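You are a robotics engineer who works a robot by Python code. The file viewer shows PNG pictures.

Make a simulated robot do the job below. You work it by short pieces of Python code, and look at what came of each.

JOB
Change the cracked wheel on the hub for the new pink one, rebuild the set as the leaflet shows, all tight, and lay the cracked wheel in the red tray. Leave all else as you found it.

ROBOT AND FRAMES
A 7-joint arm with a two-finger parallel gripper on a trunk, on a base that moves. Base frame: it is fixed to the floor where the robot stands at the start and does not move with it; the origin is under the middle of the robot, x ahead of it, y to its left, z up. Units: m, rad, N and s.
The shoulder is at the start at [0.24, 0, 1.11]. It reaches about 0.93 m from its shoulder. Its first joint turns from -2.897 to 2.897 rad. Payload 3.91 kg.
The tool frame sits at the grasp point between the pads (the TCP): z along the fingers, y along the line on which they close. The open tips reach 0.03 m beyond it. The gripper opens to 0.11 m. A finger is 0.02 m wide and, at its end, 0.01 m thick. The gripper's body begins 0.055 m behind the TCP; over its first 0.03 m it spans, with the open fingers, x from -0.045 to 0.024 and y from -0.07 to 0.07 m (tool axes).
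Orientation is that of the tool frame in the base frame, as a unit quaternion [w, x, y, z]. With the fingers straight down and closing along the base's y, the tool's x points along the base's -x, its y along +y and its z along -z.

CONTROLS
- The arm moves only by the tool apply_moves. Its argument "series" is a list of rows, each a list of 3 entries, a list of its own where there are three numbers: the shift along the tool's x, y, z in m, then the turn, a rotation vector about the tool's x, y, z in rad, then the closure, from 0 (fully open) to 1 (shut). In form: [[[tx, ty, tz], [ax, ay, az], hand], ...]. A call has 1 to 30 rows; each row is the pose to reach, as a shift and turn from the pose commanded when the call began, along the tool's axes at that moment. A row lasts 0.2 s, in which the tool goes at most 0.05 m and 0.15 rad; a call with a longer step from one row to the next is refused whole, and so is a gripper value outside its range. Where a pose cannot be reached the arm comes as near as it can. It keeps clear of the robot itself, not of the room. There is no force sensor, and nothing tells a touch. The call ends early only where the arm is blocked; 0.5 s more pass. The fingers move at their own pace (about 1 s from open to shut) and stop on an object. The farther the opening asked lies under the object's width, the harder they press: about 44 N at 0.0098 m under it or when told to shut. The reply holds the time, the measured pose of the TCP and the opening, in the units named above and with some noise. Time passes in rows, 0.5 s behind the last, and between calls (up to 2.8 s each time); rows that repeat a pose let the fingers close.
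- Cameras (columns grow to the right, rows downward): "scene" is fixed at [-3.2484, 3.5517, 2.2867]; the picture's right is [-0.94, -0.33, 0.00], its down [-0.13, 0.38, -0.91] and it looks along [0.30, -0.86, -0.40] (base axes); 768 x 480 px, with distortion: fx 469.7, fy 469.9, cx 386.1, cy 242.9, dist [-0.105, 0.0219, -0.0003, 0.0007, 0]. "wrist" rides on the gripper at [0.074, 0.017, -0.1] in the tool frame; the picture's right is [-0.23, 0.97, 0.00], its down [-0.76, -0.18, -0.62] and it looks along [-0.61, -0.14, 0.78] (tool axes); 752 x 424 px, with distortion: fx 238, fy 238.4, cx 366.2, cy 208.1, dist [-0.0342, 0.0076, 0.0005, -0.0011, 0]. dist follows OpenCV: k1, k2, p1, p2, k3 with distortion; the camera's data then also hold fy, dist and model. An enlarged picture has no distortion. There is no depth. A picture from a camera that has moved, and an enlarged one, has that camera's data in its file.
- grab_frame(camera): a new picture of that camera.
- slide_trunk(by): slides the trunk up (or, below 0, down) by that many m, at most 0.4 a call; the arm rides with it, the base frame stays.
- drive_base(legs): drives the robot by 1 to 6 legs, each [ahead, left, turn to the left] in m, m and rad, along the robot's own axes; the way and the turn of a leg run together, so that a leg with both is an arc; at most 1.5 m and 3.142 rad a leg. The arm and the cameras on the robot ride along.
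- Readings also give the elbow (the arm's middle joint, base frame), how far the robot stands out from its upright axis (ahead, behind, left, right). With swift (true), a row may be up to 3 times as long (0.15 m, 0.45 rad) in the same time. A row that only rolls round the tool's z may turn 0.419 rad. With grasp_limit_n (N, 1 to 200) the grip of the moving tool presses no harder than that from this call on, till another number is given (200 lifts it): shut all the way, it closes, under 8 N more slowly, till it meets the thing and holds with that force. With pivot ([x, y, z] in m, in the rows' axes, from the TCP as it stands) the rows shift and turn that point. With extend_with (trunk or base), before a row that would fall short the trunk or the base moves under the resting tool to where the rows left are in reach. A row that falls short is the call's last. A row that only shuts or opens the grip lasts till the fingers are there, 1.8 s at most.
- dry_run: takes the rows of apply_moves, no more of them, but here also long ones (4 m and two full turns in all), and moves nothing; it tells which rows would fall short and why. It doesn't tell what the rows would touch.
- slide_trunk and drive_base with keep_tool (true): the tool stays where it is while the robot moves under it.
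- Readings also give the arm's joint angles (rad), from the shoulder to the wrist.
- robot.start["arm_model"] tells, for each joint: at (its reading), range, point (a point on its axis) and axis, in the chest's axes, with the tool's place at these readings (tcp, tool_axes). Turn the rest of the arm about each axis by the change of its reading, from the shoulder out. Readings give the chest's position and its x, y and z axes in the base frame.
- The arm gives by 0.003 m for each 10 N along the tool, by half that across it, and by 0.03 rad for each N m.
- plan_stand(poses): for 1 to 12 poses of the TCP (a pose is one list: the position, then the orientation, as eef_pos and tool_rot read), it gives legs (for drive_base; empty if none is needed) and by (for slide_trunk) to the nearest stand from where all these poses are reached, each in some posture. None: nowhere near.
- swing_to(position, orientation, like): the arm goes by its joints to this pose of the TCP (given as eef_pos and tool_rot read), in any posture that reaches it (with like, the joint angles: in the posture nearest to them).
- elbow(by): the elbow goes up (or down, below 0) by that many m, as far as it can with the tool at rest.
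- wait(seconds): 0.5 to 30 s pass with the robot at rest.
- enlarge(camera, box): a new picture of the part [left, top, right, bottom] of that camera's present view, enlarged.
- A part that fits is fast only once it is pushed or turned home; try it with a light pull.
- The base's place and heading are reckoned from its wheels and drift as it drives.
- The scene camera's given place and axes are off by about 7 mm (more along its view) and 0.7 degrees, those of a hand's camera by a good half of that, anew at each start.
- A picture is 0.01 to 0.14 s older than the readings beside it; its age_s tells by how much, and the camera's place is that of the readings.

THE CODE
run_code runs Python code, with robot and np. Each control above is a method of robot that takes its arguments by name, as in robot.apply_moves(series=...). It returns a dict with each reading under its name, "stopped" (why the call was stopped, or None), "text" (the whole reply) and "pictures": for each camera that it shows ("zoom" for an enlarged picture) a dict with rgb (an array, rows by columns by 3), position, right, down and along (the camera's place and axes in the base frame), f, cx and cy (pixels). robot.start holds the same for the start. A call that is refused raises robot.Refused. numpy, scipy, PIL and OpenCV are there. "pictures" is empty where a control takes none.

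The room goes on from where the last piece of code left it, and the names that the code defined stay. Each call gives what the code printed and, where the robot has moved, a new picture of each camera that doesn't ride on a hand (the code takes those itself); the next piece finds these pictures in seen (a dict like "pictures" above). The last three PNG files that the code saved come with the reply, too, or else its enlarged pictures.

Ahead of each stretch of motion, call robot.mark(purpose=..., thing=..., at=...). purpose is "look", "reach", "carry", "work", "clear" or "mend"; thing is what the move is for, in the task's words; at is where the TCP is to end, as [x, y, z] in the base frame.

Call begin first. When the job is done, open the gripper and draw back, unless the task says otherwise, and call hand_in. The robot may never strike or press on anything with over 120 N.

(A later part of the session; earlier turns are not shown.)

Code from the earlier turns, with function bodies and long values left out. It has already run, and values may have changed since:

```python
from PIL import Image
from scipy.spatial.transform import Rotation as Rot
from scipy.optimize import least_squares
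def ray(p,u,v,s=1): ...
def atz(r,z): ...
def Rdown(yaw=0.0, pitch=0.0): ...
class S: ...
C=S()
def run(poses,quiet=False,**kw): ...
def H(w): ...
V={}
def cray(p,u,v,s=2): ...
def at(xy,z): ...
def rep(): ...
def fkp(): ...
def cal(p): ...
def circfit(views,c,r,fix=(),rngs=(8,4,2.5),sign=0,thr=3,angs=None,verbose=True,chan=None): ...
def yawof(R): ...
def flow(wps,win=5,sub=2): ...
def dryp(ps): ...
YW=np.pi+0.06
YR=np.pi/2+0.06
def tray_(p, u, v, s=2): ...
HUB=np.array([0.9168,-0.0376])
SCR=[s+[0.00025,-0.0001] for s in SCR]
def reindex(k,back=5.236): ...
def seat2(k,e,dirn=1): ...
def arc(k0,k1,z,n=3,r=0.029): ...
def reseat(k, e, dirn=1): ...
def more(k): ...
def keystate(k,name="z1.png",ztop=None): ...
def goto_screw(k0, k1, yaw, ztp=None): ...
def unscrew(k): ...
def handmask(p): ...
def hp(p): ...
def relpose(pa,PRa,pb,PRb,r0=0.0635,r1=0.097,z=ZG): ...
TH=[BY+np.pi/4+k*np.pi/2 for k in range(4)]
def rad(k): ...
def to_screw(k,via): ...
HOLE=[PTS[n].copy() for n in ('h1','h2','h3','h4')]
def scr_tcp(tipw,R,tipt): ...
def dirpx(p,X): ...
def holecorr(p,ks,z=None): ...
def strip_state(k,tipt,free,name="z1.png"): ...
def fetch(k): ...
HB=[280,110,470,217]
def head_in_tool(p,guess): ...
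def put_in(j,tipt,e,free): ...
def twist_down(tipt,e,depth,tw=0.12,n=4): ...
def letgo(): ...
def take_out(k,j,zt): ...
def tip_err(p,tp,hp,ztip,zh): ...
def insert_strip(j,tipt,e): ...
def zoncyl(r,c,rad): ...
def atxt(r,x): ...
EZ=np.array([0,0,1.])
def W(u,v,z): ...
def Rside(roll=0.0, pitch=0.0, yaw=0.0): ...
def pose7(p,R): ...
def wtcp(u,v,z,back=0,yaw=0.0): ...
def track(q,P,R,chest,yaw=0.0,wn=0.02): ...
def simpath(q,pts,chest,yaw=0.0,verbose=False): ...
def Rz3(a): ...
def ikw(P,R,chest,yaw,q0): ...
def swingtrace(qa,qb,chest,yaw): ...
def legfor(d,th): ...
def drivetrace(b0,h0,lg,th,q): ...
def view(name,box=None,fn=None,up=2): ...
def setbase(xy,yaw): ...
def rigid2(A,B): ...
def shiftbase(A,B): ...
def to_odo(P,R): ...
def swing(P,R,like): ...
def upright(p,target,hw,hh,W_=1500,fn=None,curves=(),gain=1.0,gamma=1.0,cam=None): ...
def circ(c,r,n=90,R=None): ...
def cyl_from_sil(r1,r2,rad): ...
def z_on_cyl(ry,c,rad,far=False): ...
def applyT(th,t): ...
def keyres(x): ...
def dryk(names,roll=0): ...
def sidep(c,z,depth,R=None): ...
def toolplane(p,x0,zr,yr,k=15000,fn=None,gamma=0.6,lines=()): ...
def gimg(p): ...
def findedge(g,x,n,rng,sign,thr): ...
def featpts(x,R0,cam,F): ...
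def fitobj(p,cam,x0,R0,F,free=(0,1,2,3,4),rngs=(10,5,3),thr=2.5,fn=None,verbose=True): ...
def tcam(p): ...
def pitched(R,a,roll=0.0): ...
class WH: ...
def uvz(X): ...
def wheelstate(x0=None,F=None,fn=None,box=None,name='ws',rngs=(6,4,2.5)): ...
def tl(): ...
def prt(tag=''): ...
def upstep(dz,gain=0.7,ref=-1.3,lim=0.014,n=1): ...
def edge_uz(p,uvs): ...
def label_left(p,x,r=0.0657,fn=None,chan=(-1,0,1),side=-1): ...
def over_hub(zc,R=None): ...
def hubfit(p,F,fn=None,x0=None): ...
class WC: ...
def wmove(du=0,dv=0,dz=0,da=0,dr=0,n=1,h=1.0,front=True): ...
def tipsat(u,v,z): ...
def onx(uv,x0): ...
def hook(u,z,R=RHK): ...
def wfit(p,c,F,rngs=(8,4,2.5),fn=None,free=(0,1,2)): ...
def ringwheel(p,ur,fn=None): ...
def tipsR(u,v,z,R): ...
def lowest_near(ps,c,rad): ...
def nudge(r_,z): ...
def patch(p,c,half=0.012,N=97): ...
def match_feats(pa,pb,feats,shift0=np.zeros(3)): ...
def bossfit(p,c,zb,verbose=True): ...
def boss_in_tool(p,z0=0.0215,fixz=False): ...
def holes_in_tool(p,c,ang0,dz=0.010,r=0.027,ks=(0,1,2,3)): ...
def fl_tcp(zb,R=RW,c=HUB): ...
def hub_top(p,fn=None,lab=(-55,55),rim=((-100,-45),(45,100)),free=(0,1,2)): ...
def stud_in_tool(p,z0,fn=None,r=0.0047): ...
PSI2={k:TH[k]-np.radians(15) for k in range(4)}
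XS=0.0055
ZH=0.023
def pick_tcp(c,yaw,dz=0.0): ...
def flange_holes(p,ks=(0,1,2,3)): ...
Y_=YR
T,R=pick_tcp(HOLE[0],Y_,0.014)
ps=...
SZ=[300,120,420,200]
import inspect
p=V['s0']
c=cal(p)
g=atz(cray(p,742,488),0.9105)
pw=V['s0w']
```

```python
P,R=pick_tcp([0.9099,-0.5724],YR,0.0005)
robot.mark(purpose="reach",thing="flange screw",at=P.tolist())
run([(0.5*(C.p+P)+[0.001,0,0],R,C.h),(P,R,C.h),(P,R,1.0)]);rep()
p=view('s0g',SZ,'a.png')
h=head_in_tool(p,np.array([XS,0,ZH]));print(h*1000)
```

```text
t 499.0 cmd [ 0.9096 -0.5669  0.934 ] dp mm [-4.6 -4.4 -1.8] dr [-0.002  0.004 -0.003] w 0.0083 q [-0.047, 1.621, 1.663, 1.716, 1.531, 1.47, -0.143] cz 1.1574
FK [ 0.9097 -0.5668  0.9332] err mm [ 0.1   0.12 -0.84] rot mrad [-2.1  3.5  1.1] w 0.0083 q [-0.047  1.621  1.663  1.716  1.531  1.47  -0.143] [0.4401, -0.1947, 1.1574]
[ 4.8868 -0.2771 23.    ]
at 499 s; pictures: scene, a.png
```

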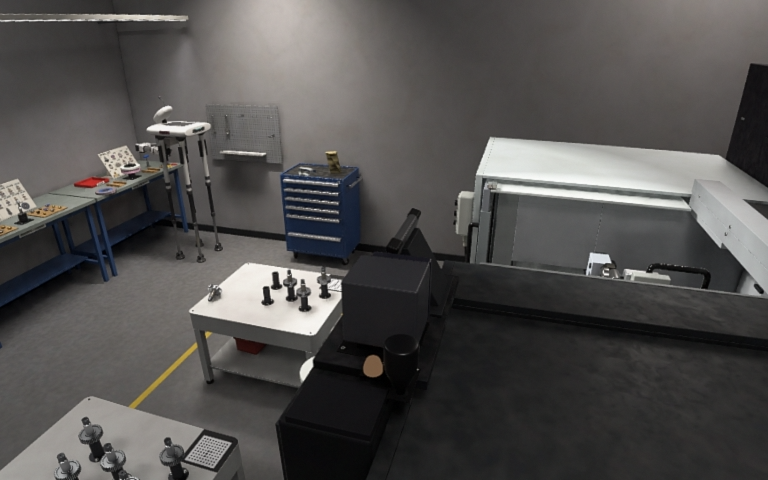

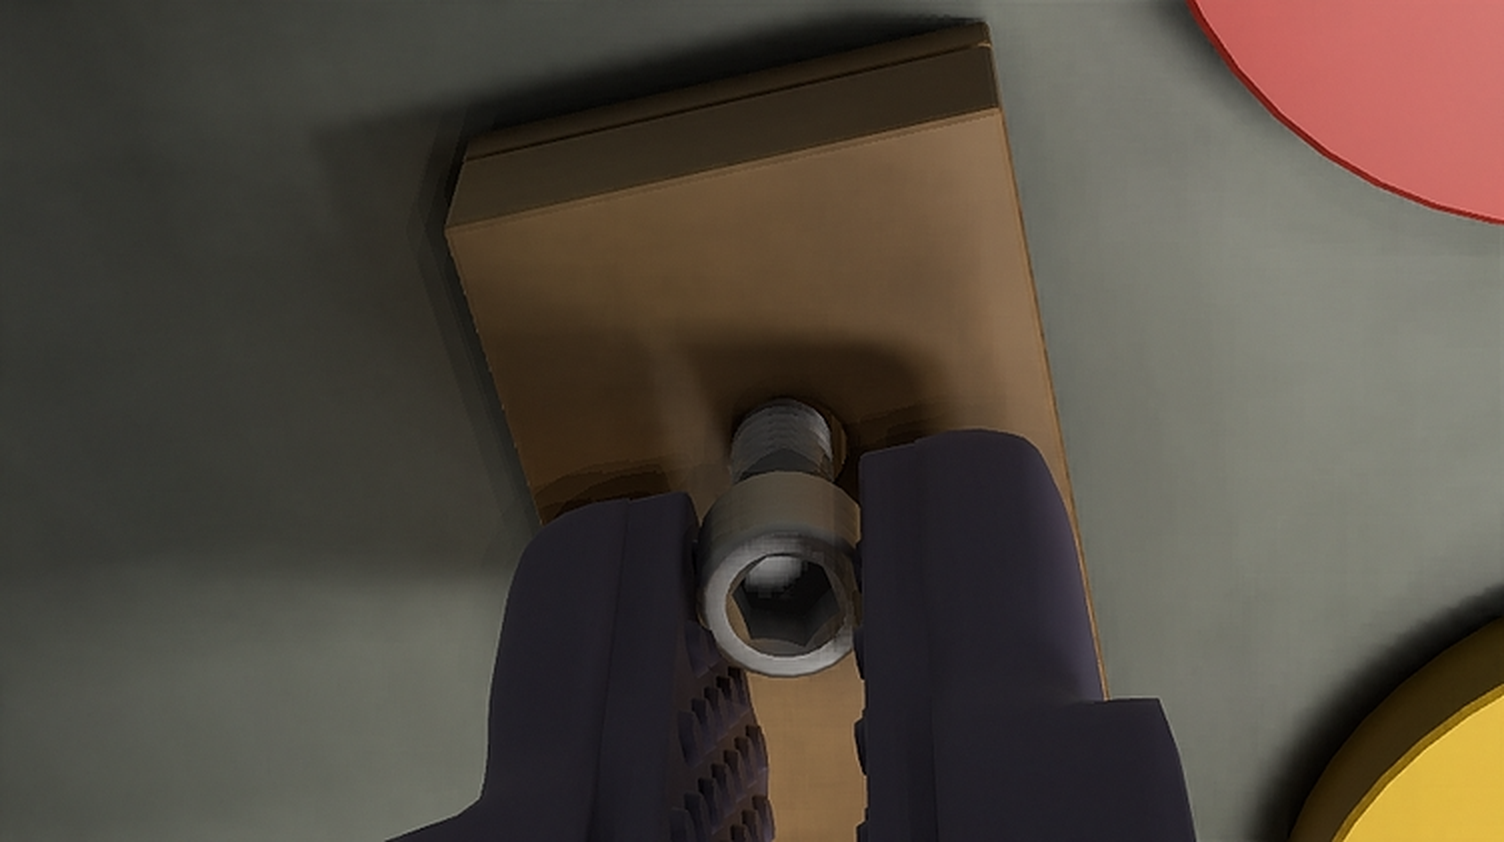

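```python
print(PSI2,TH,SCR,HB)
TIP0=np.array([0.0049,-0.0002,0.0490])
def carry_screw(k,tipt,yaw0,hz=0.004,via=None,dry=False):
    R=Rdown(PSI2[k]);P=scr_tcp(at(SCR[k]+DH,1.0209+hz),R,tipt)
    p0=C.p.copy()
    robot.mark(purpose="carry",thing="flange screw",at=P.tolist())
    d=PSI2[k]-yaw0
    Ry=lambda f:Rdown(yaw0+d*f)
    ps=[(p0+[0,0,0.005],C.R,1.0),(p0+[0,0,0.014],C.R,1.0)]
    sp,sR=C.p,C.R;C.p=ps[-1][0]
    wp=[(p0+[0,0,0.05],None,None,0.03),
        (np.array([0.5*(p0[0]+P[0]),-0.20,1.115]),(Ry(0.75),d*0.75),None,0.047),
        (at(P,1.115),(R,d*0.25),None,0.04),(at(P,P[2]+0.012),None,None,0.018),(P,None,None,0.007)]
    if via is not None: wp.insert(2,(via,(Ry(0.9),d*0.15),None,0.045));wp[3]=(at(P,1.115),(R,d*0.1),None,0.04)
    ps+=flow(wp);C.p,C.R=sp,sR
    if dry:
        dryp(ps)
        for q in ps: print((q[0]+q[1]@tipt).round(4),round(yawof(q[1]),2))
        return
    print(len(ps));run(ps);rep()
DH=np.array([0.0,0.0005])
carry_screw(0,TIP0,YR,dry=True)
```

```text
{0: np.float64(0.583598775598299), 1: np.float64(2.1543951023931953), 2: np.float64(3.725191429188092), 3: np.float64(5.295987755982988)} [0.8453981633974483, 2.416194490192345, 3.9869908169872414, 5.557787143782138] [array([ 0.935 , -0.0175]), array([ 0.8968, -0.0198]), array([ 0.8991, -0.0579]), array([ 0.9373, -0.0556])] [280, 110, 470, 217]
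every row is in reach
[ 0.9101 -0.5718  0.89  ] 1.63
[ 0.9101 -0.5718  0.899 ] 1.63
[ 0.9101 -0.5718  0.9062] 1.63
[ 0.9102 -0.5675  0.9221] 1.62
[ 0.9108 -0.5459  0.9418] 1.58
[ 0.912  -0.5071  0.9581] 1.49
[ 0.9133 -0.4639  0.9735] 1.4
[ 0.9145 -0.4206  0.9889] 1.31
[ 0.9158 -0.3773  1.0044] 1.21
[ 0.9171 -0.334   1.0198] 1.12
[ 0.9185 -0.2906  1.0352] 1.03
[ 0.9198 -0.2472  1.0506] 0.94
[ 0.9216 -0.2056  1.0614] 0.86
[ 0.9239 -0.1665  1.066 ] 0.79
[ 0.9266 -0.1291  1.066 ] 0.74
[ 0.9294 -0.0917  1.066 ] 0.69
[ 0.9322 -0.0544  1.066 ] 0.64
[ 0.9341 -0.0282  1.0616] 0.6
[ 0.935  -0.017   1.0514] 0.58
[ 0.935  -0.017   1.0395] 0.58
[ 0.935  -0.017   1.0309] 0.58
[ 0.935  -0.017   1.0267] 0.58
[ 0.935  -0.017   1.0249] 0.58
at 499 s; pictures: scene
```

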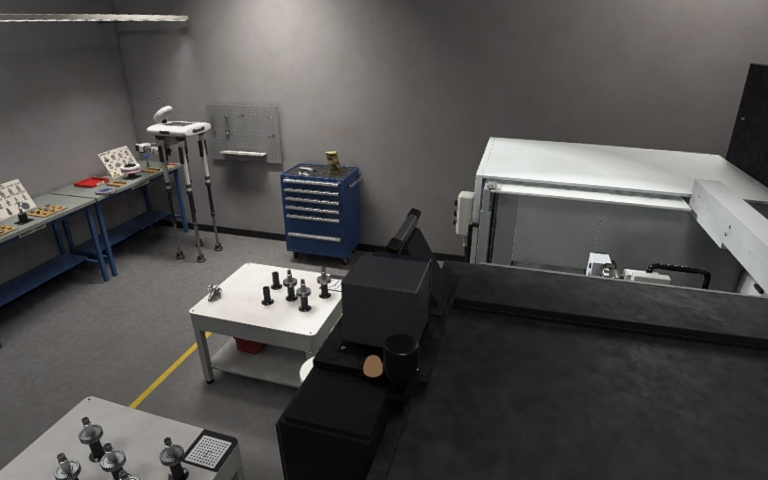

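```python
carry_screw(0,TIP0,YR)
p=view('h0',[320,140,420,196],'a.png');view('h0w',HB,'b.png')
```

```text
23
t 503.9 cmd [ 0.9389 -0.0141  1.0739] dp mm [-1.9 -3.4 -2.3] dr [ 0.     0.    -0.005] w 0.0083 q [-1.436, 1.756, 1.367, 1.995, 1.316, 1.677, 1.977] cz 1.1572
FK [ 0.9381 -0.0139  1.0723] err mm [-0.89  0.26 -1.58] rot mrad [-0.5  1.   1.3] w 0.0083 q [-1.436  1.756  1.367  1.995  1.316  1.677  1.977] [0.4402, -0.1948, 1.1572]
at 504 s; pictures: scene, a.png, b.png
```

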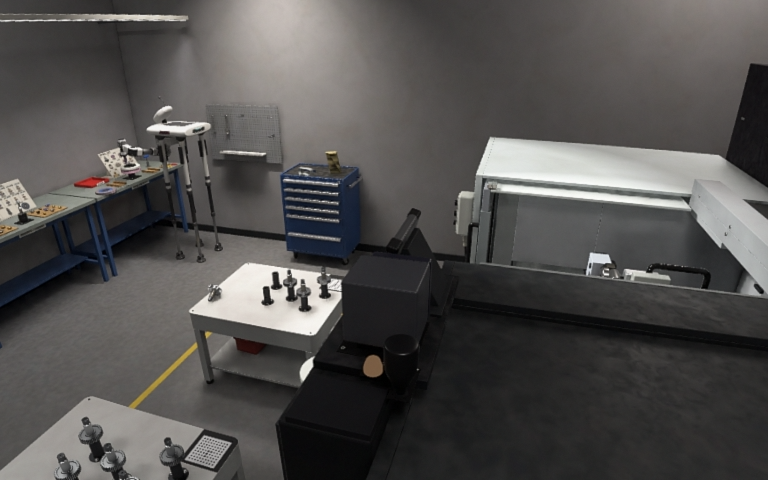

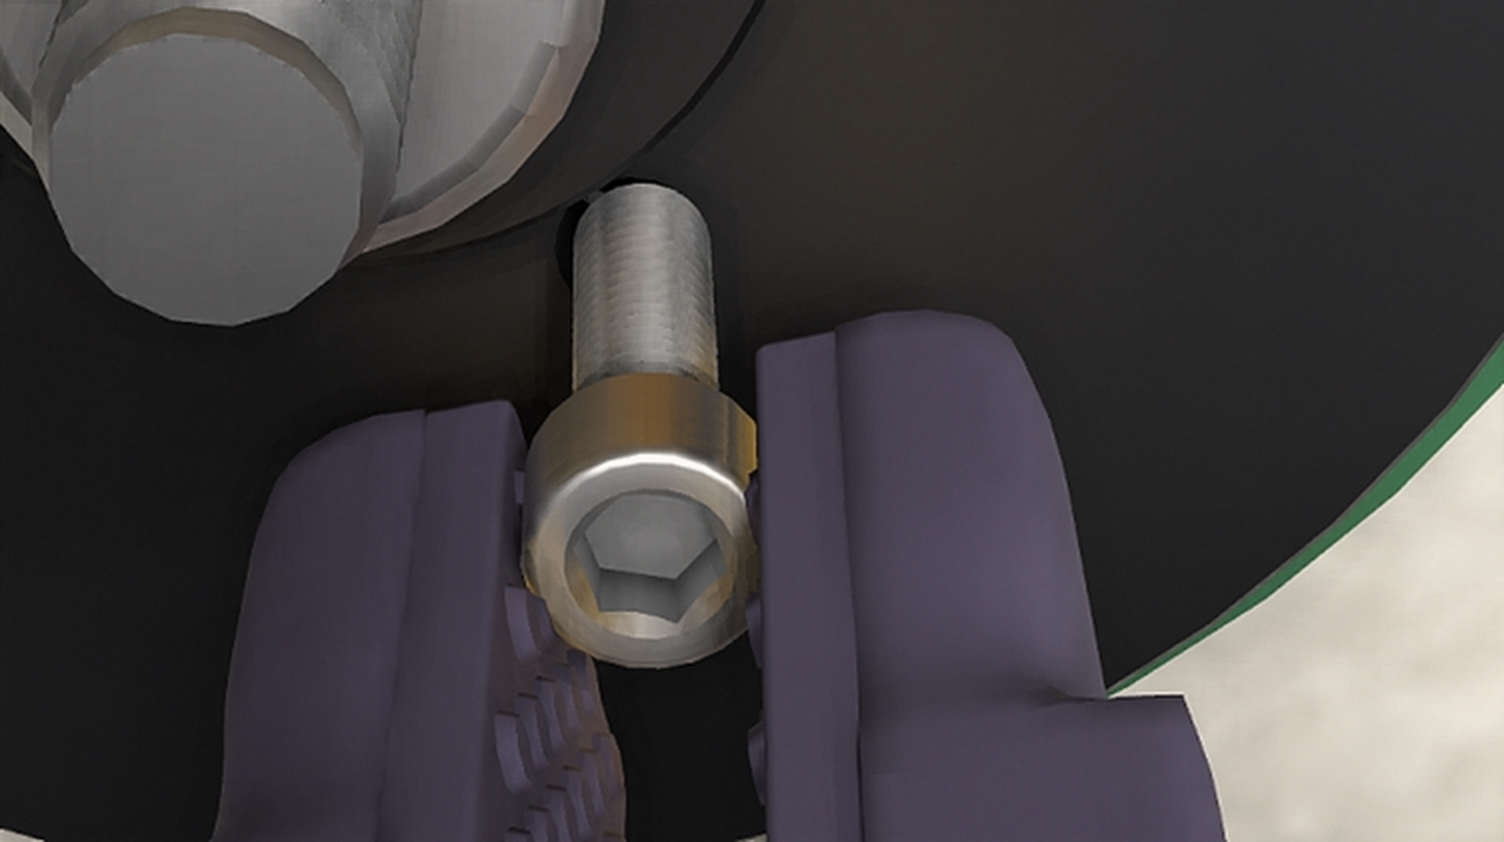

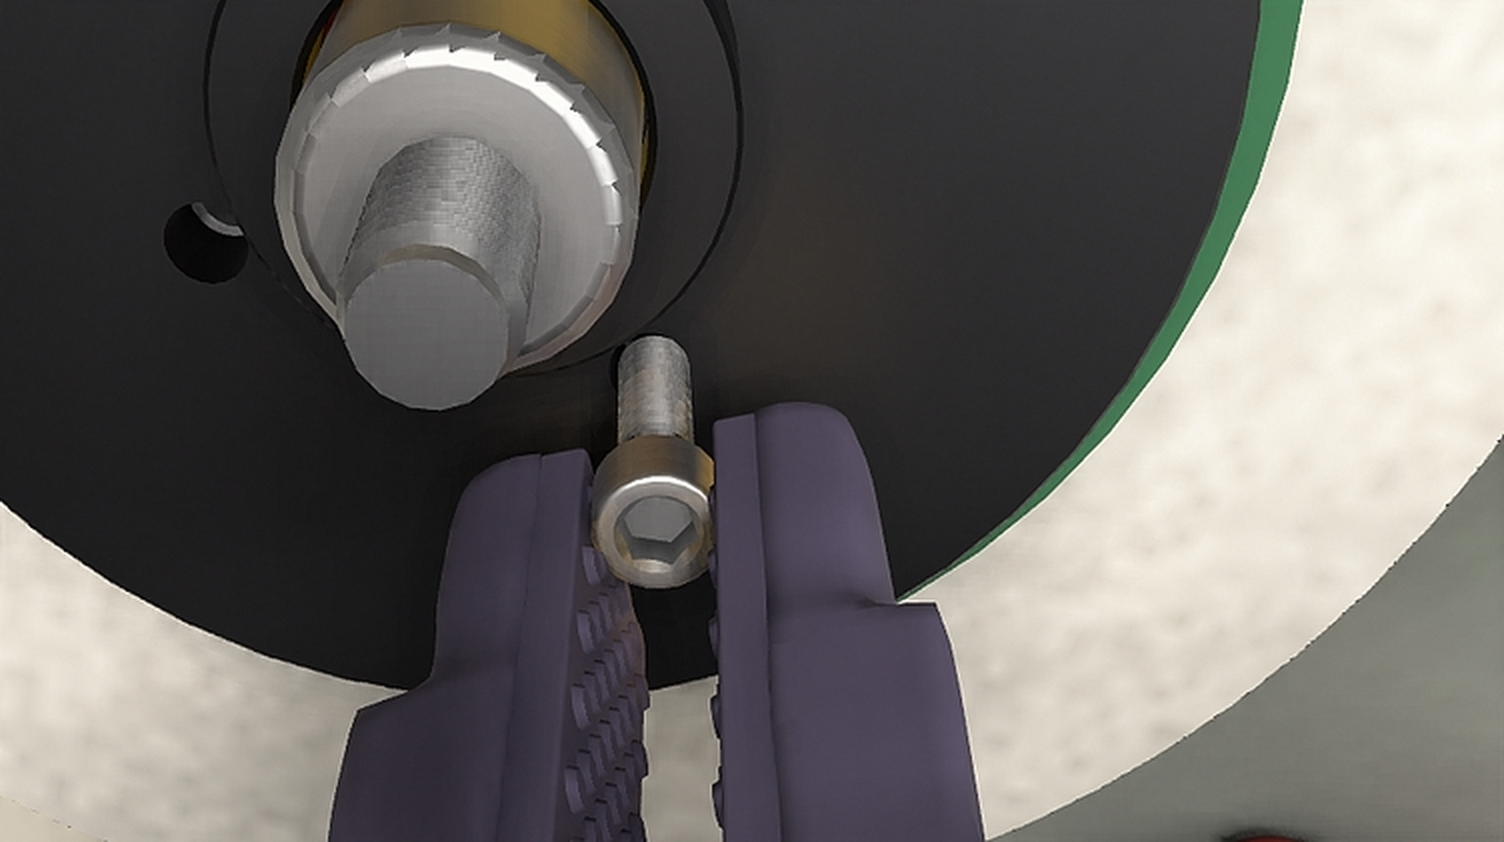

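```python
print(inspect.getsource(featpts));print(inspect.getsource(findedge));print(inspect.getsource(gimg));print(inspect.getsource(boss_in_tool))
p=V['h0'];pw=V['h0w']
im=np.clip((p['rgb'].astype(float)/255)**0.45*255*1.2,0,255).astype(np.uint8)
Image.fromarray(im[50:200,230:420]).resize((1520,1200),Image.BICUBIC).save('a.png')
c=cal(pw)
for uv in [(1255,100),(1190,300),(1050,480),(900,595),(400,688),(200,632),(10,510)]:
    X=atz(ray(c,*uv,2),1.0209);print(X,np.linalg.norm(X[:2]-HUB[:2]-DH))
print(flange_holes(pw,(1,)))
print(circfit([c],at(HUB,1.0636),0.0049,fix='z'))
```

```text
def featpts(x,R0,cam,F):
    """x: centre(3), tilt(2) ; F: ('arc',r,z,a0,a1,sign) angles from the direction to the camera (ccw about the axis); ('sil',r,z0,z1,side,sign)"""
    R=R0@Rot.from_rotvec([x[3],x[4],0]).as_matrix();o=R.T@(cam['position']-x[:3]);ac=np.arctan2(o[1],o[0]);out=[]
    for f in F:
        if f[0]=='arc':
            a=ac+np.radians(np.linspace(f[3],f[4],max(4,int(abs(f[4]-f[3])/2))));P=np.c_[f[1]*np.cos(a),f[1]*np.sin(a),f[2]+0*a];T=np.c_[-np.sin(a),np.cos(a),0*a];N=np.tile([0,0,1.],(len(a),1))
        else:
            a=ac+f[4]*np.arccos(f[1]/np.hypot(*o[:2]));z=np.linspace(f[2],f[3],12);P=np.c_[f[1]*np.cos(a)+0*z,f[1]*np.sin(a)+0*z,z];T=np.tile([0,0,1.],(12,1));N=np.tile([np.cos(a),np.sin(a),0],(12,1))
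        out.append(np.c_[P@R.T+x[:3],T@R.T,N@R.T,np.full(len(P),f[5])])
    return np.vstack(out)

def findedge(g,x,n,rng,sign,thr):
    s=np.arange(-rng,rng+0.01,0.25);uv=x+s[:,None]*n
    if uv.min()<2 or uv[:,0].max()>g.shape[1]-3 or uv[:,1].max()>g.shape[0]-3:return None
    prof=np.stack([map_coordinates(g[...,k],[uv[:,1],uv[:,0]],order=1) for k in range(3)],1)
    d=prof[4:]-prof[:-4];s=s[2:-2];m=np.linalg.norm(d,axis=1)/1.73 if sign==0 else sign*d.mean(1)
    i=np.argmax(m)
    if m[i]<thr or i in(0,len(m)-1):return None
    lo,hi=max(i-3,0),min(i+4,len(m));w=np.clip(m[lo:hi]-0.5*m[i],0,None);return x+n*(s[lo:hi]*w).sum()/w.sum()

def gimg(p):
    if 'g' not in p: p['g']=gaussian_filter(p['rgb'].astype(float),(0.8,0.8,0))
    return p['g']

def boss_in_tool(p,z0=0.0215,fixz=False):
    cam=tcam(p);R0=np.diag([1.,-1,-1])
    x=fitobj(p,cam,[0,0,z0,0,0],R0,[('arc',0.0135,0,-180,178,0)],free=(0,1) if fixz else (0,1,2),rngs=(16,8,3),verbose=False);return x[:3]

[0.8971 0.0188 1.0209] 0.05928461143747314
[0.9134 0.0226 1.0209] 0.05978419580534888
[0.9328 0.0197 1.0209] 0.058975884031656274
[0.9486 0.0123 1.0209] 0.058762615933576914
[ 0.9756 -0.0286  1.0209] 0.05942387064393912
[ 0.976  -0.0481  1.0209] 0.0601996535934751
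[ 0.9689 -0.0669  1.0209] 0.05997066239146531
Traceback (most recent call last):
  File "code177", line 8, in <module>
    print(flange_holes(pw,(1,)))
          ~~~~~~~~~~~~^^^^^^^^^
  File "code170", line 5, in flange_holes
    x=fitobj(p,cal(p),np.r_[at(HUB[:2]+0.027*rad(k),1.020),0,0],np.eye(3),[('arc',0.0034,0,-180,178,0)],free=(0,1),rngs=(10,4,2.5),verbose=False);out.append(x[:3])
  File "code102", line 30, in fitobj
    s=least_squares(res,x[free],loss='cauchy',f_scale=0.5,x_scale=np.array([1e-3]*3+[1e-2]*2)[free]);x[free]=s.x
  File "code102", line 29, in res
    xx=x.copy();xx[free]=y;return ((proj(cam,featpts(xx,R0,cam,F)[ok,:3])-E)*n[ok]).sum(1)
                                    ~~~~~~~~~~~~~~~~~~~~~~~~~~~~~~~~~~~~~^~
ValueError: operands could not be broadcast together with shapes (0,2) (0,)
at 504 s; pictures: a.png
```

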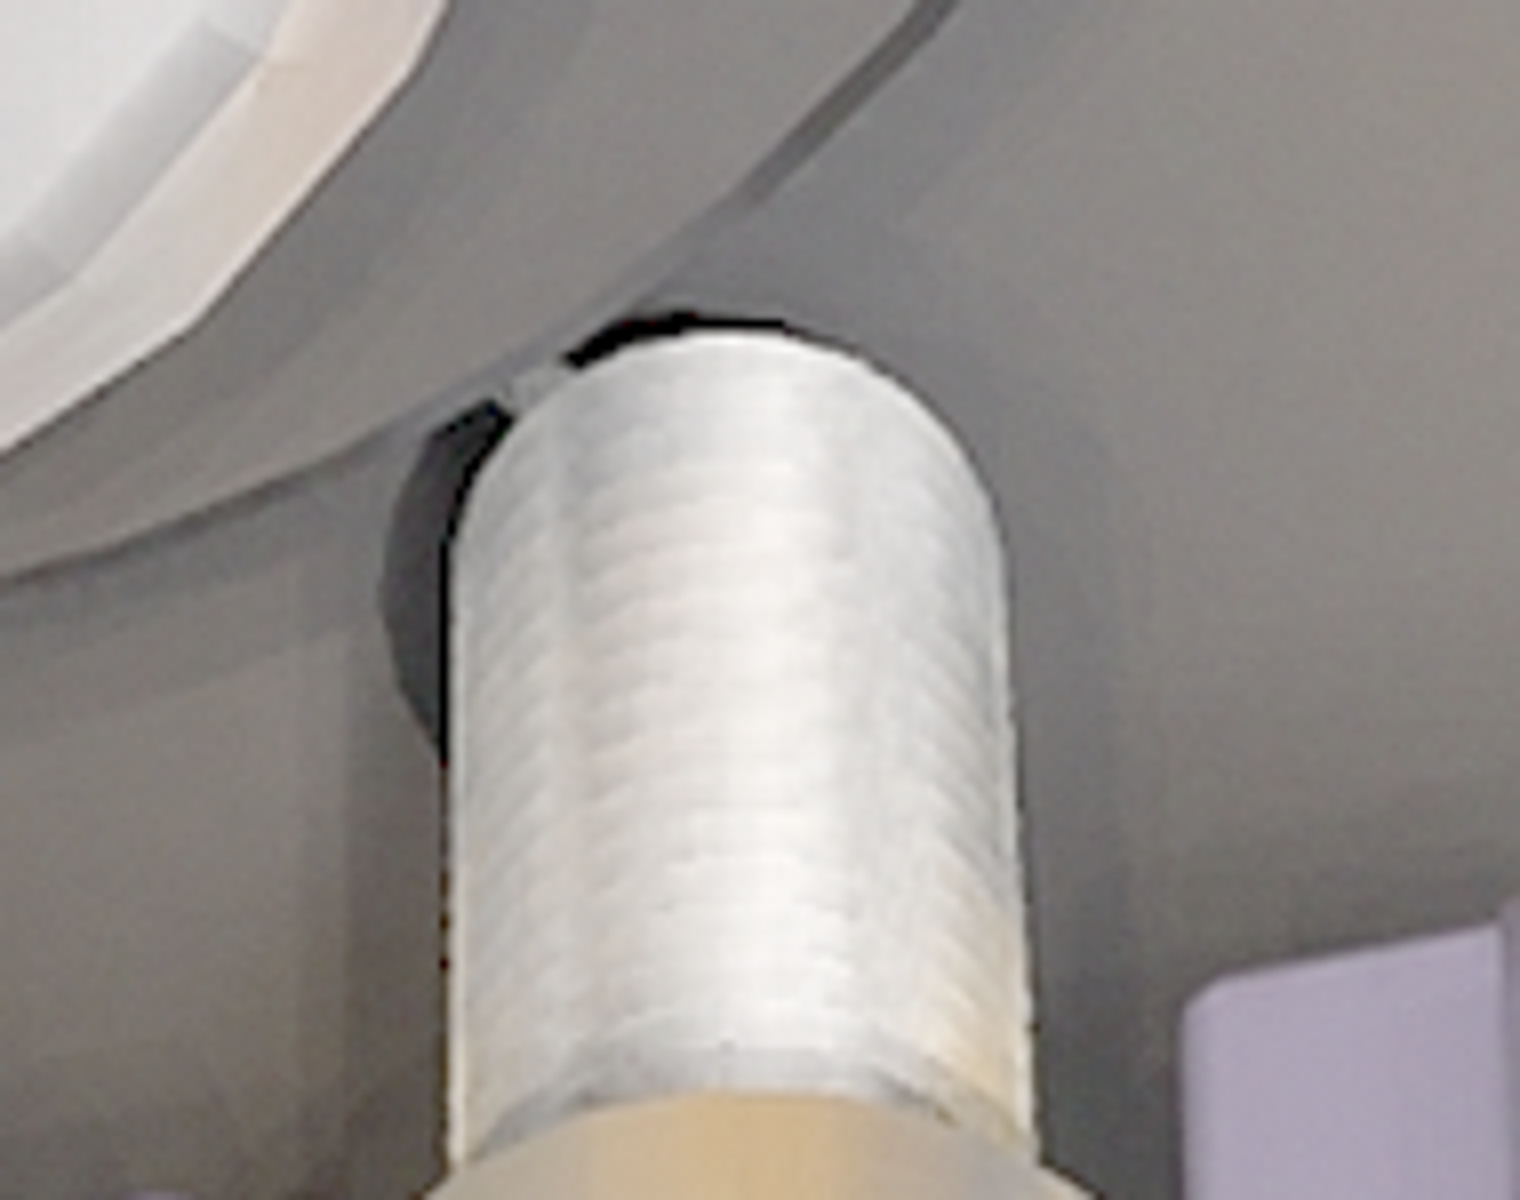

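```python
def cfit(pts,r):
    pts=np.array(pts);s=least_squares(lambda c:(np.linalg.norm(pts[:,:2]-c,axis=1)-r)*1000,pts[:,:2].mean(0)+0,x_scale=1e-3)
    best=None
    for a in np.arange(4)*np.pi/2:
        s=least_squares(lambda c:(np.linalg.norm(pts[:,:2]-c,axis=1)-r)*1000,pts[:,:2].mean(0)+r*np.array([np.cos(a),np.sin(a)]),x_scale=1e-3)
        if best is None or s.cost<best.cost:best=s
    return np.r_[best.x,pts[0,2]],np.sqrt(2*best.cost/len(pts))
cp=lambda u,v:((u+0.5)/8-0.5+230,(v+0.5)/8-0.5+50)
c=cal(p)
hp=[atz(ray(c,*cp(*q)),1.0209) for q in [(430,440),(395,510),(382,590),(395,670),(435,750),(600,330),(690,312),(780,322)]]
hc,res=cfit(hp,0.0034);print(hc,res)
tp=[atz(tray_(p,*cp(*q),s=1),0.0485) for q in [(452,560),(480,465),(560,378),(660,338),(740,332),(860,360),(960,450),(1003,560)]]
tc,res=cfit(tp,0.003);print(tc,res)
P,R=c['tool'];print('e',(P+R@np.r_[tc[:2],0.049]-hc)*1000, 'tool',R.T@(P+R@np.r_[tc[:2],0.049]-hc)*1000)
print('head',head_in_tool(p,np.array([0.0049,-0.0002,ZH]))*1000)
c=cal(pw)
print(circfit([c],at(HUB,1.0636),0.0049,fix='z'))
print(circfit([c],at(HUB,1.0209),0.06,fix='r',sign=0,rngs=(10,5,2.5)))
print(circfit([c],at(SCR[3],1.0209),0.0034,fix='zr',sign=0,rngs=(10,5,2.5)),SCR[3])
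```

```text
[ 0.9354 -0.0175  1.0209] 0.034467741451173504
[ 0.0056 -0.0008  0.0485] 0.020216586993269142
e [-1.6807 -0.0847  2.4299] tool [ 1.4509  0.8576 -2.4281]
head [ 4.8554 -0.2297 23.    ]
circle [ 0.9175 -0.0375  1.0636  0.0053] n 89 inl 89 med 0.07
[ 0.9175 -0.0375  1.0636  0.0053]
circle [ 0.913  -0.0385  1.0254  0.06  ] n 33 inl 33 med 0.071
[ 0.913  -0.0385  1.0254  0.06  ]
circle [ 0.9377 -0.0554  1.0209  0.0034] n 106 inl 106 med 0.02
[ 0.9377 -0.0554  1.0209  0.0034] [ 0.9373 -0.0556]
at 504 s; pictures: none, as the robot has not moved
```

```python
tipt=np.r_[tc[:2],0.049];e=P+R@tipt-hc
robot.mark(purpose="carry",thing="flange screw",at=(C.p-e-[0,0,0.0165]).tolist())
twist_down(tipt,e,0.003,tw=0.08);rep()
p=view('h0b',[320,140,420,196],'a.png')
```

```text
FK [ 0.9396 -0.0131  1.0677] err mm [-1.03  0.9  -0.75] rot mrad [0.1 2.  4. ] w 0.0083 q [-1.433  1.751  1.377  1.993  1.325  1.672  1.976] [0.4402, -0.1947, 1.1572]
at 505 s; pictures: scene, a.png
```

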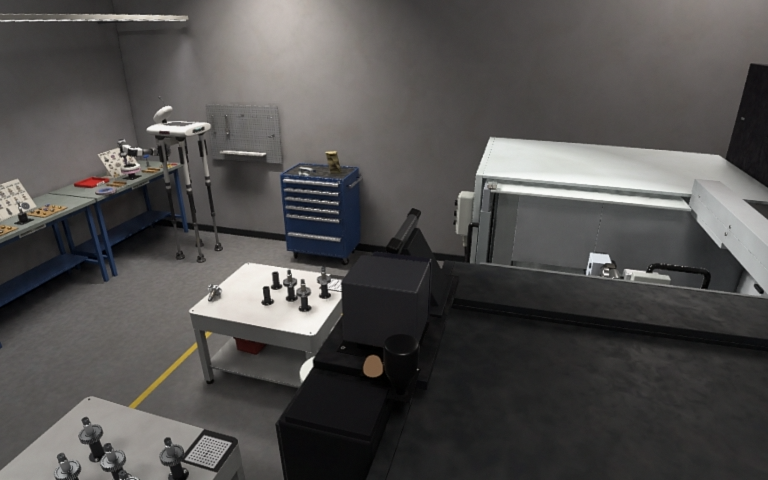

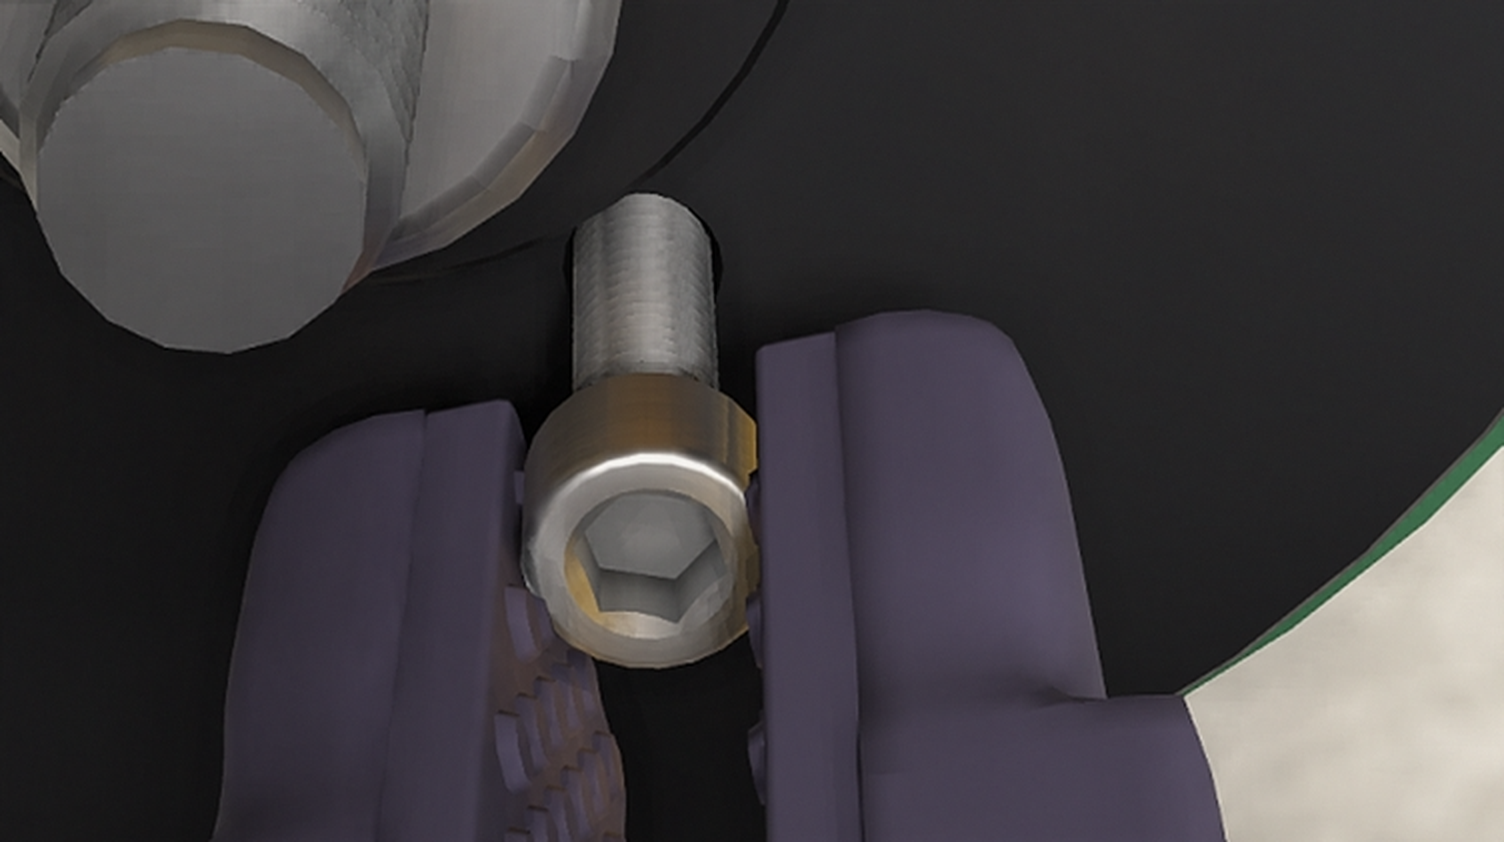

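```python
def sink(k,hc,tipt,headt,zend=1.0305-0.0008,gain=0.7):
    P,R=fkp();off=C.p-P   # tracking offset
    ax=tipt-headt;ax/=np.linalg.norm(ax);R0=C.R
    w=R0@ax;rv=np.cross(w,[0,0,-1.])*gain
    h0=C.p+R0@headt;h1=np.r_[hc[:2]+0.5*off[:2]-(1-gain)*w[:2]*0.013,zend+0.0008]
    ps=[]
    for t,a in [(0.2,0.03),(0.45,-0.02),(0.7,0.03),(0.88,-0.02),(1.0,0.02),(1.0,0.0)]:
        Rr=Rot.from_rotvec([0,0,a]).as_matrix()@Rot.from_rotvec(rv*min(1,t*1.5)).as_matrix()@R0
        hh=h0+(h1-h0)*np.array([min(1,t*1.3),min(1,t*1.3),t]);ps.append((hh-Rr@headt,Rr,1.0))
    run(ps,quiet=True);rep();P,R=fkp();print("head top",P+R@headt)
headt=np.array([0.00486,-0.00023,0.0228])
sink(0,hc,tipt,headt,zend=1.0305-0.001)
p=view('h0c',[320,140,420,196],'a.png');view('h0cw',HB,'b.png');print(head_in_tool(p,np.array([0.0049,-0.0002,ZH]))*1000)
```

```text
FK [ 0.9397 -0.0149  1.0527] err mm [ 0.01  0.58 -0.51] rot mrad [ 5.9 -7.8  3.9] w 0.0083 q [-1.435  1.742  1.405  2.028  1.377  1.644  1.953] [0.4406, -0.1947, 1.1571]
head top [ 0.9362 -0.0172  1.0298]
[ 5.2009  0.2797 23.    ]
at 507 s; pictures: scene, a.png, b.png
```

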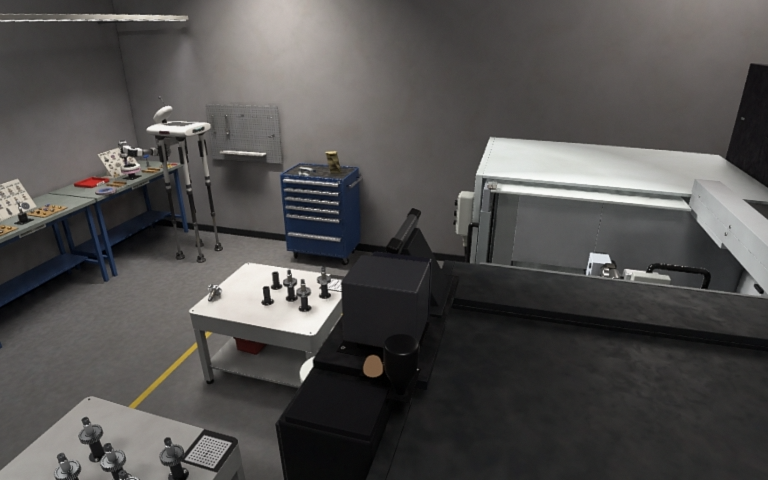

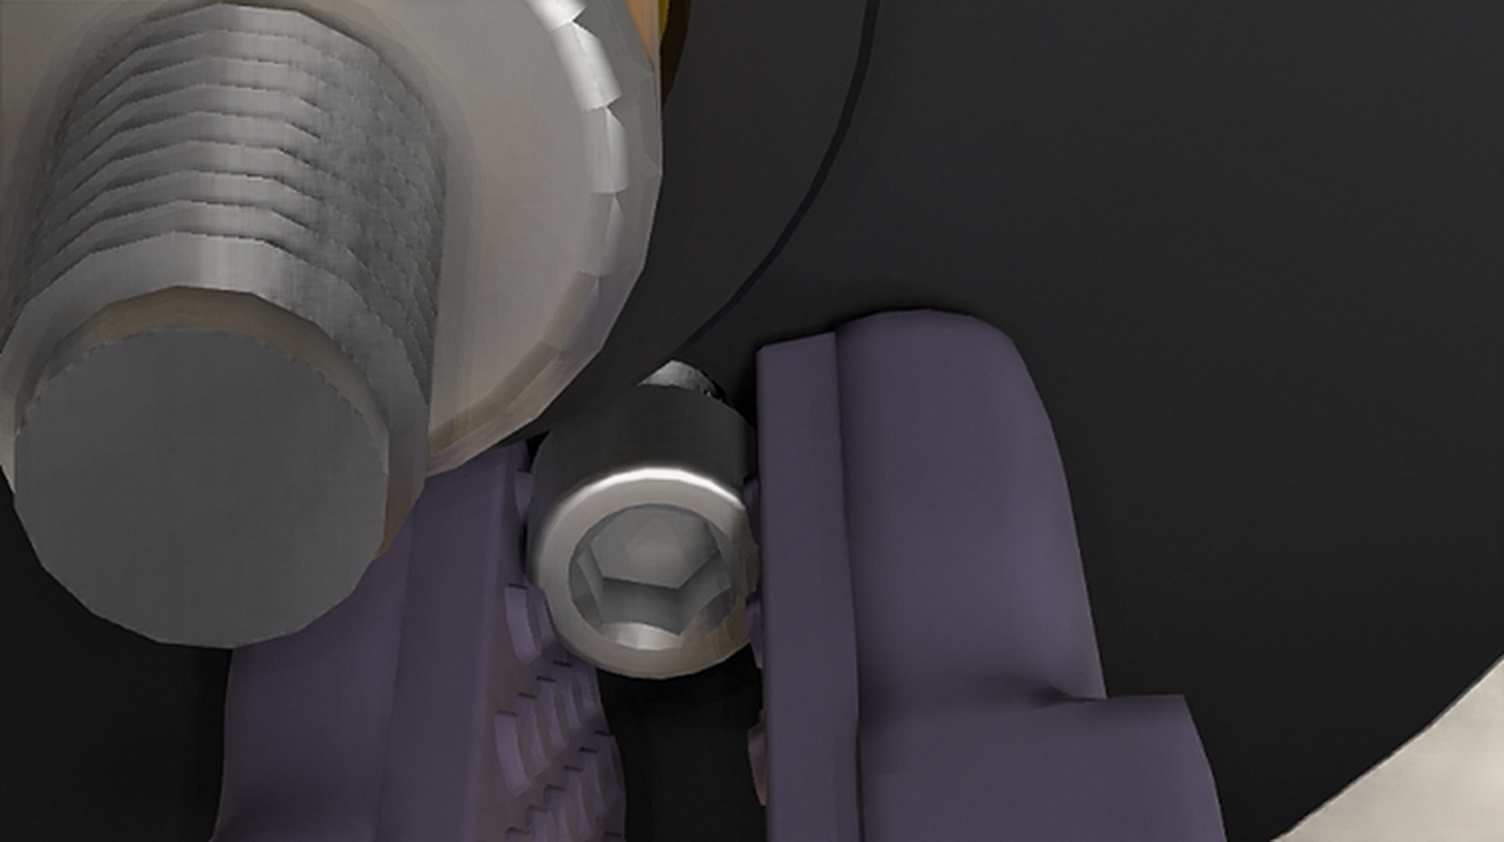

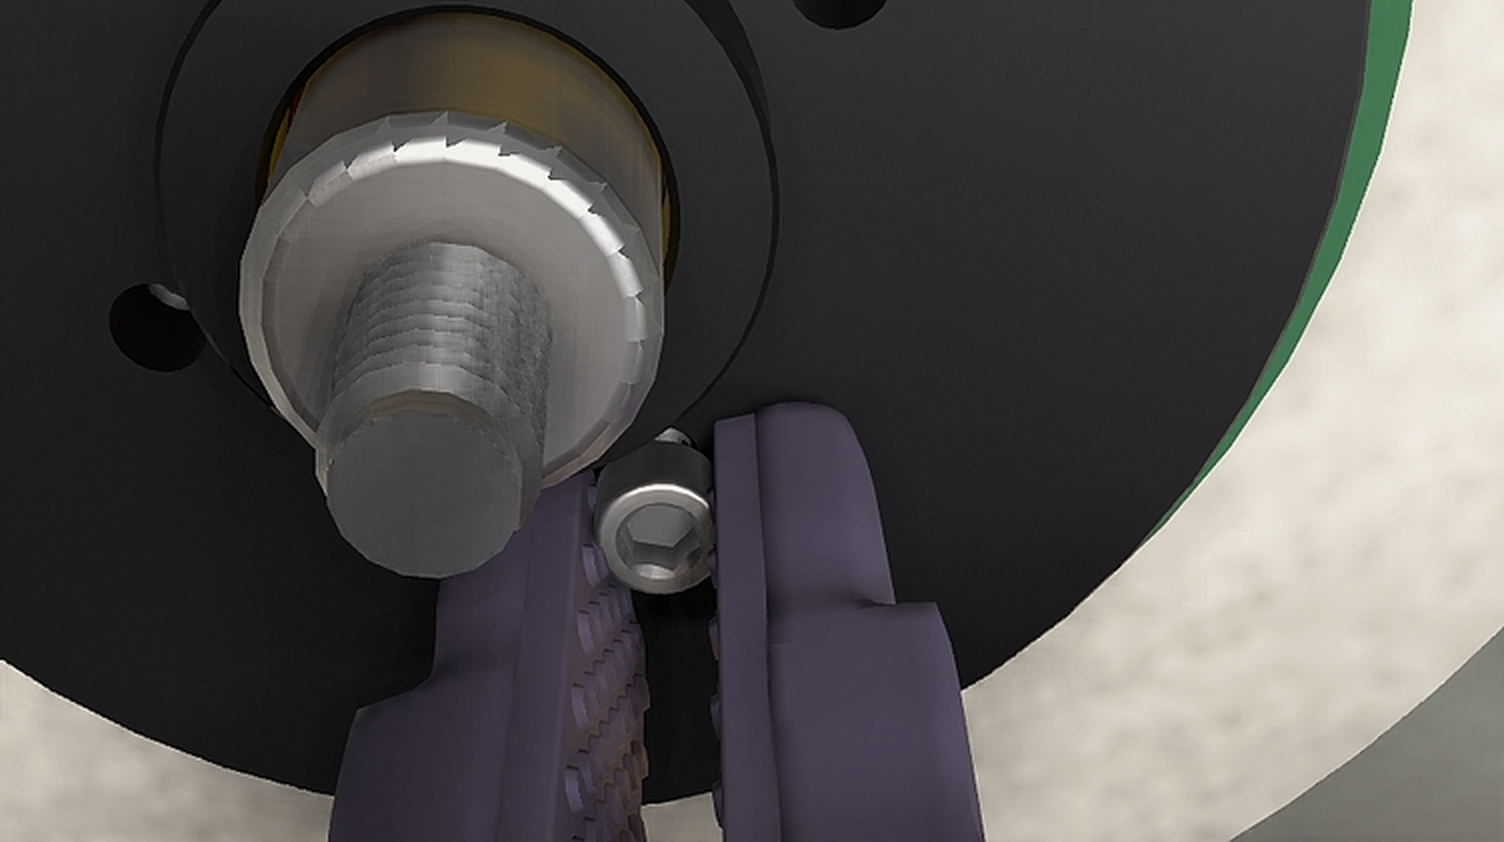

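```python
robot.mark(purpose="clear",thing="flange screw",at=(C.p+[0,0,0.05]).tolist())
run([(C.p.copy(),C.R.copy(),H(0.017))]);rep()
p=view('h0d',[320,140,420,196],'a.png')
c=cal(p)
x=circfit([c],at(hc,1.0305),0.0033,fix='zr',rngs=(10,5,2),sign=1,thr=15)
x=circfit([c],x[:3],0.0033,fix='r',rngs=(3,2),sign=1,thr=15)
o=c['position'];d=x[:3]-o
# height at which the ray to the head passes nearest the hole's axis
t=((hc[:2]-o[:2])@d[:2])/(d[:2]@d[:2]);print(o+t*d)
```

```text
t 507.3 cmd [ 0.9397 -0.0155  1.0532] dp mm [-3.2 -3.6 -2.2] dr [ 0.003 -0.002 -0.003] w 0.0171 q [-1.436, 1.742, 1.407, 2.028, 1.372, 1.648, 1.955] cz 1.1572
FK [ 0.938  -0.0148  1.052 ] err mm [-1.68  0.76 -1.16] rot mrad [4.3 0.4 3. ] w 0.0171 q [-1.436  1.742  1.407  2.028  1.372  1.648  1.955] [0.4399, -0.1949, 1.1572]
circle [ 0.9349 -0.0168  1.0305  0.0033] n 35 inl 35 med 0.052
circle [ 0.9349 -0.0167  1.0304  0.0033] n 40 inl 40 med 0.052
[ 0.9351 -0.0167  1.0302]
at 507 s; pictures: scene, a.png
```

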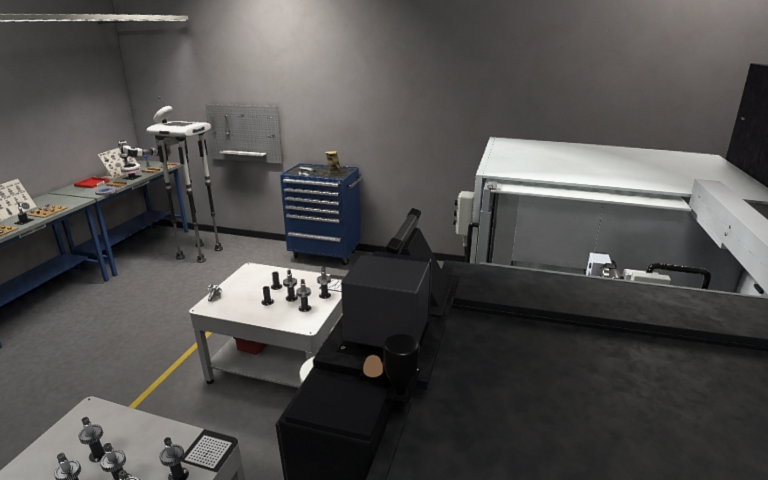

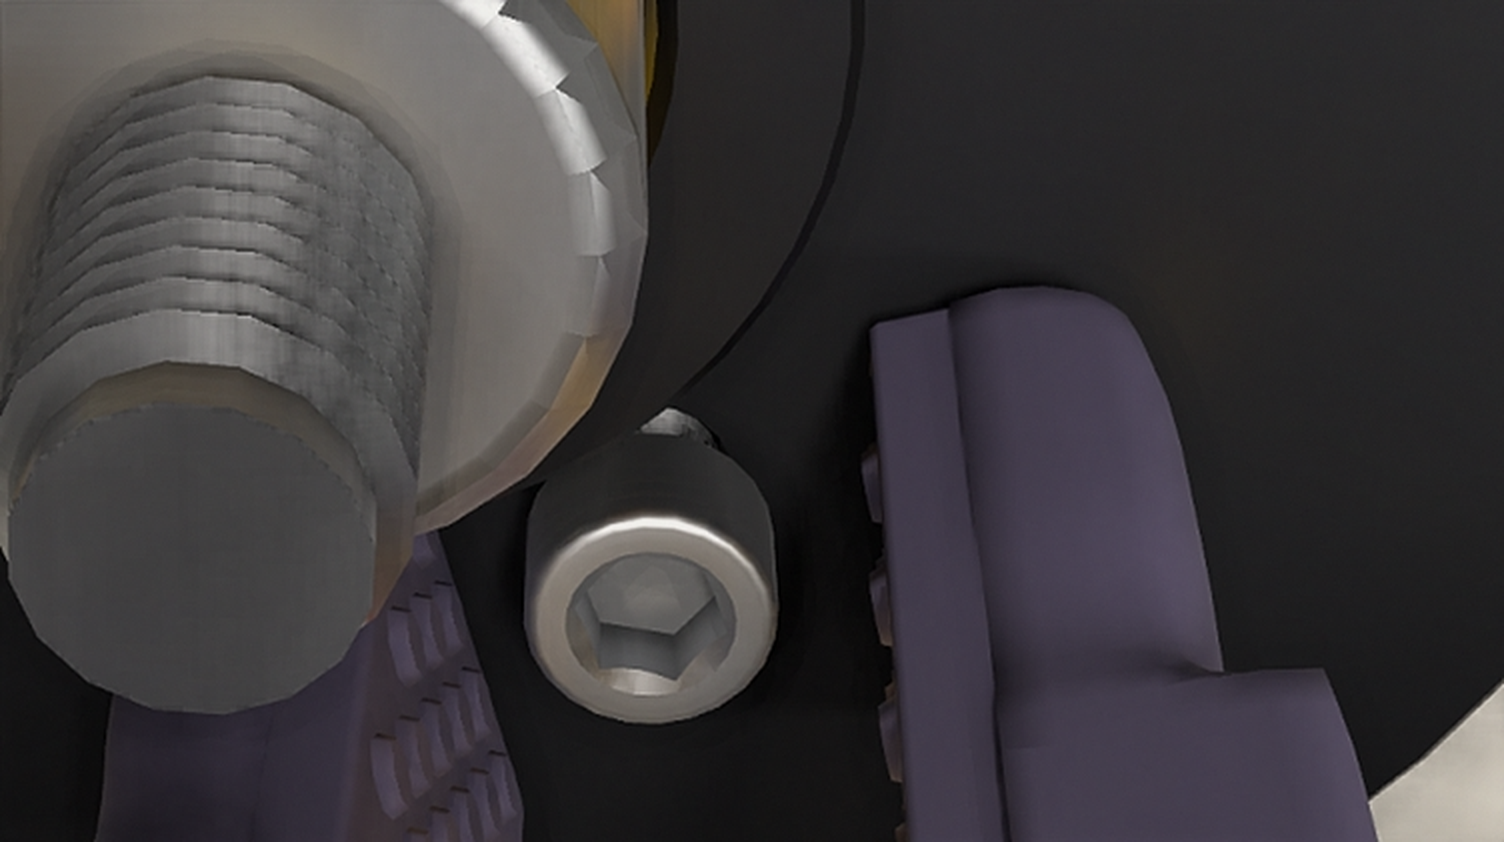

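```python
HC={0:hc.copy()}
DS=np.array([0.0016,0.0002])
def to_strip(j,yaw,yaw0,dry=False,hz=0.011):
    P,R=pick_tcp(HOLE[j][:2]+DS+[0.0003,0],yaw,hz)
    p0=C.p.copy();d=yaw-yaw0;Ry=lambda f:Rdown(yaw0+d*f)
    robot.mark(purpose="reach",thing="flange screw",at=(P-[0,0,hz]).tolist())
    wp=[(p0+[0,0,0.015],None,None,0.012),(at(p0,1.112),Rdown(yaw0),None,0.03),
        (np.array([0.5*(p0[0]+P[0]),-0.19,1.11]),(Ry(0.35),d*0.35),H(0.019),0.047),
        (at(P,P[2]+0.035),(R,d*0.65),None,0.047),(P,None,None,0.014)]
    ps=flow(wp,win=4)
    if dry:
        dryp(ps)
        for q in ps: print((q[0]).round(4),round(yawof(q[1]),2))
        return
    print(len(ps));run(ps);rep()
def see_strip(j,name):
    p=view(name,SZ,'a.png');c=cal(p)
    g=at(HOLE[j][:2]+DS+[0.001,0],0.9105)
    x=circfit([c],g,0.0033,fix='zr',rngs=(22,10,4,2),sign=1,thr=15);print('hole est',HOLE[j][:2]+DS);return x
to_strip(1,YR,PSI2[0])
x=see_strip(1,'s1')
```

```text
19
t 511.7 cmd [ 0.9076 -0.531   0.9445] dp mm [-5.4 -3.9 -0.2] dr [-0.003 -0.003 -0.003] w 0.0194 q [-0.122, 1.817, 1.787, 1.827, 1.384, 1.304, -0.133] cz 1.1569
FK [ 0.9069 -0.5305  0.9441] err mm [-0.64  0.43 -0.4 ] rot mrad [-0.8 -3.8  2.1] w 0.0194 q [-0.122  1.817  1.787  1.827  1.384  1.304 -0.133] [0.4402, -0.1948, 1.1569]
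circle [ 0.9092 -0.5357  0.9105  0.0033] n 96 inl 96 med 0.012
hole est [ 0.9076 -0.5364]
at 512 s; pictures: scene, a.png
```

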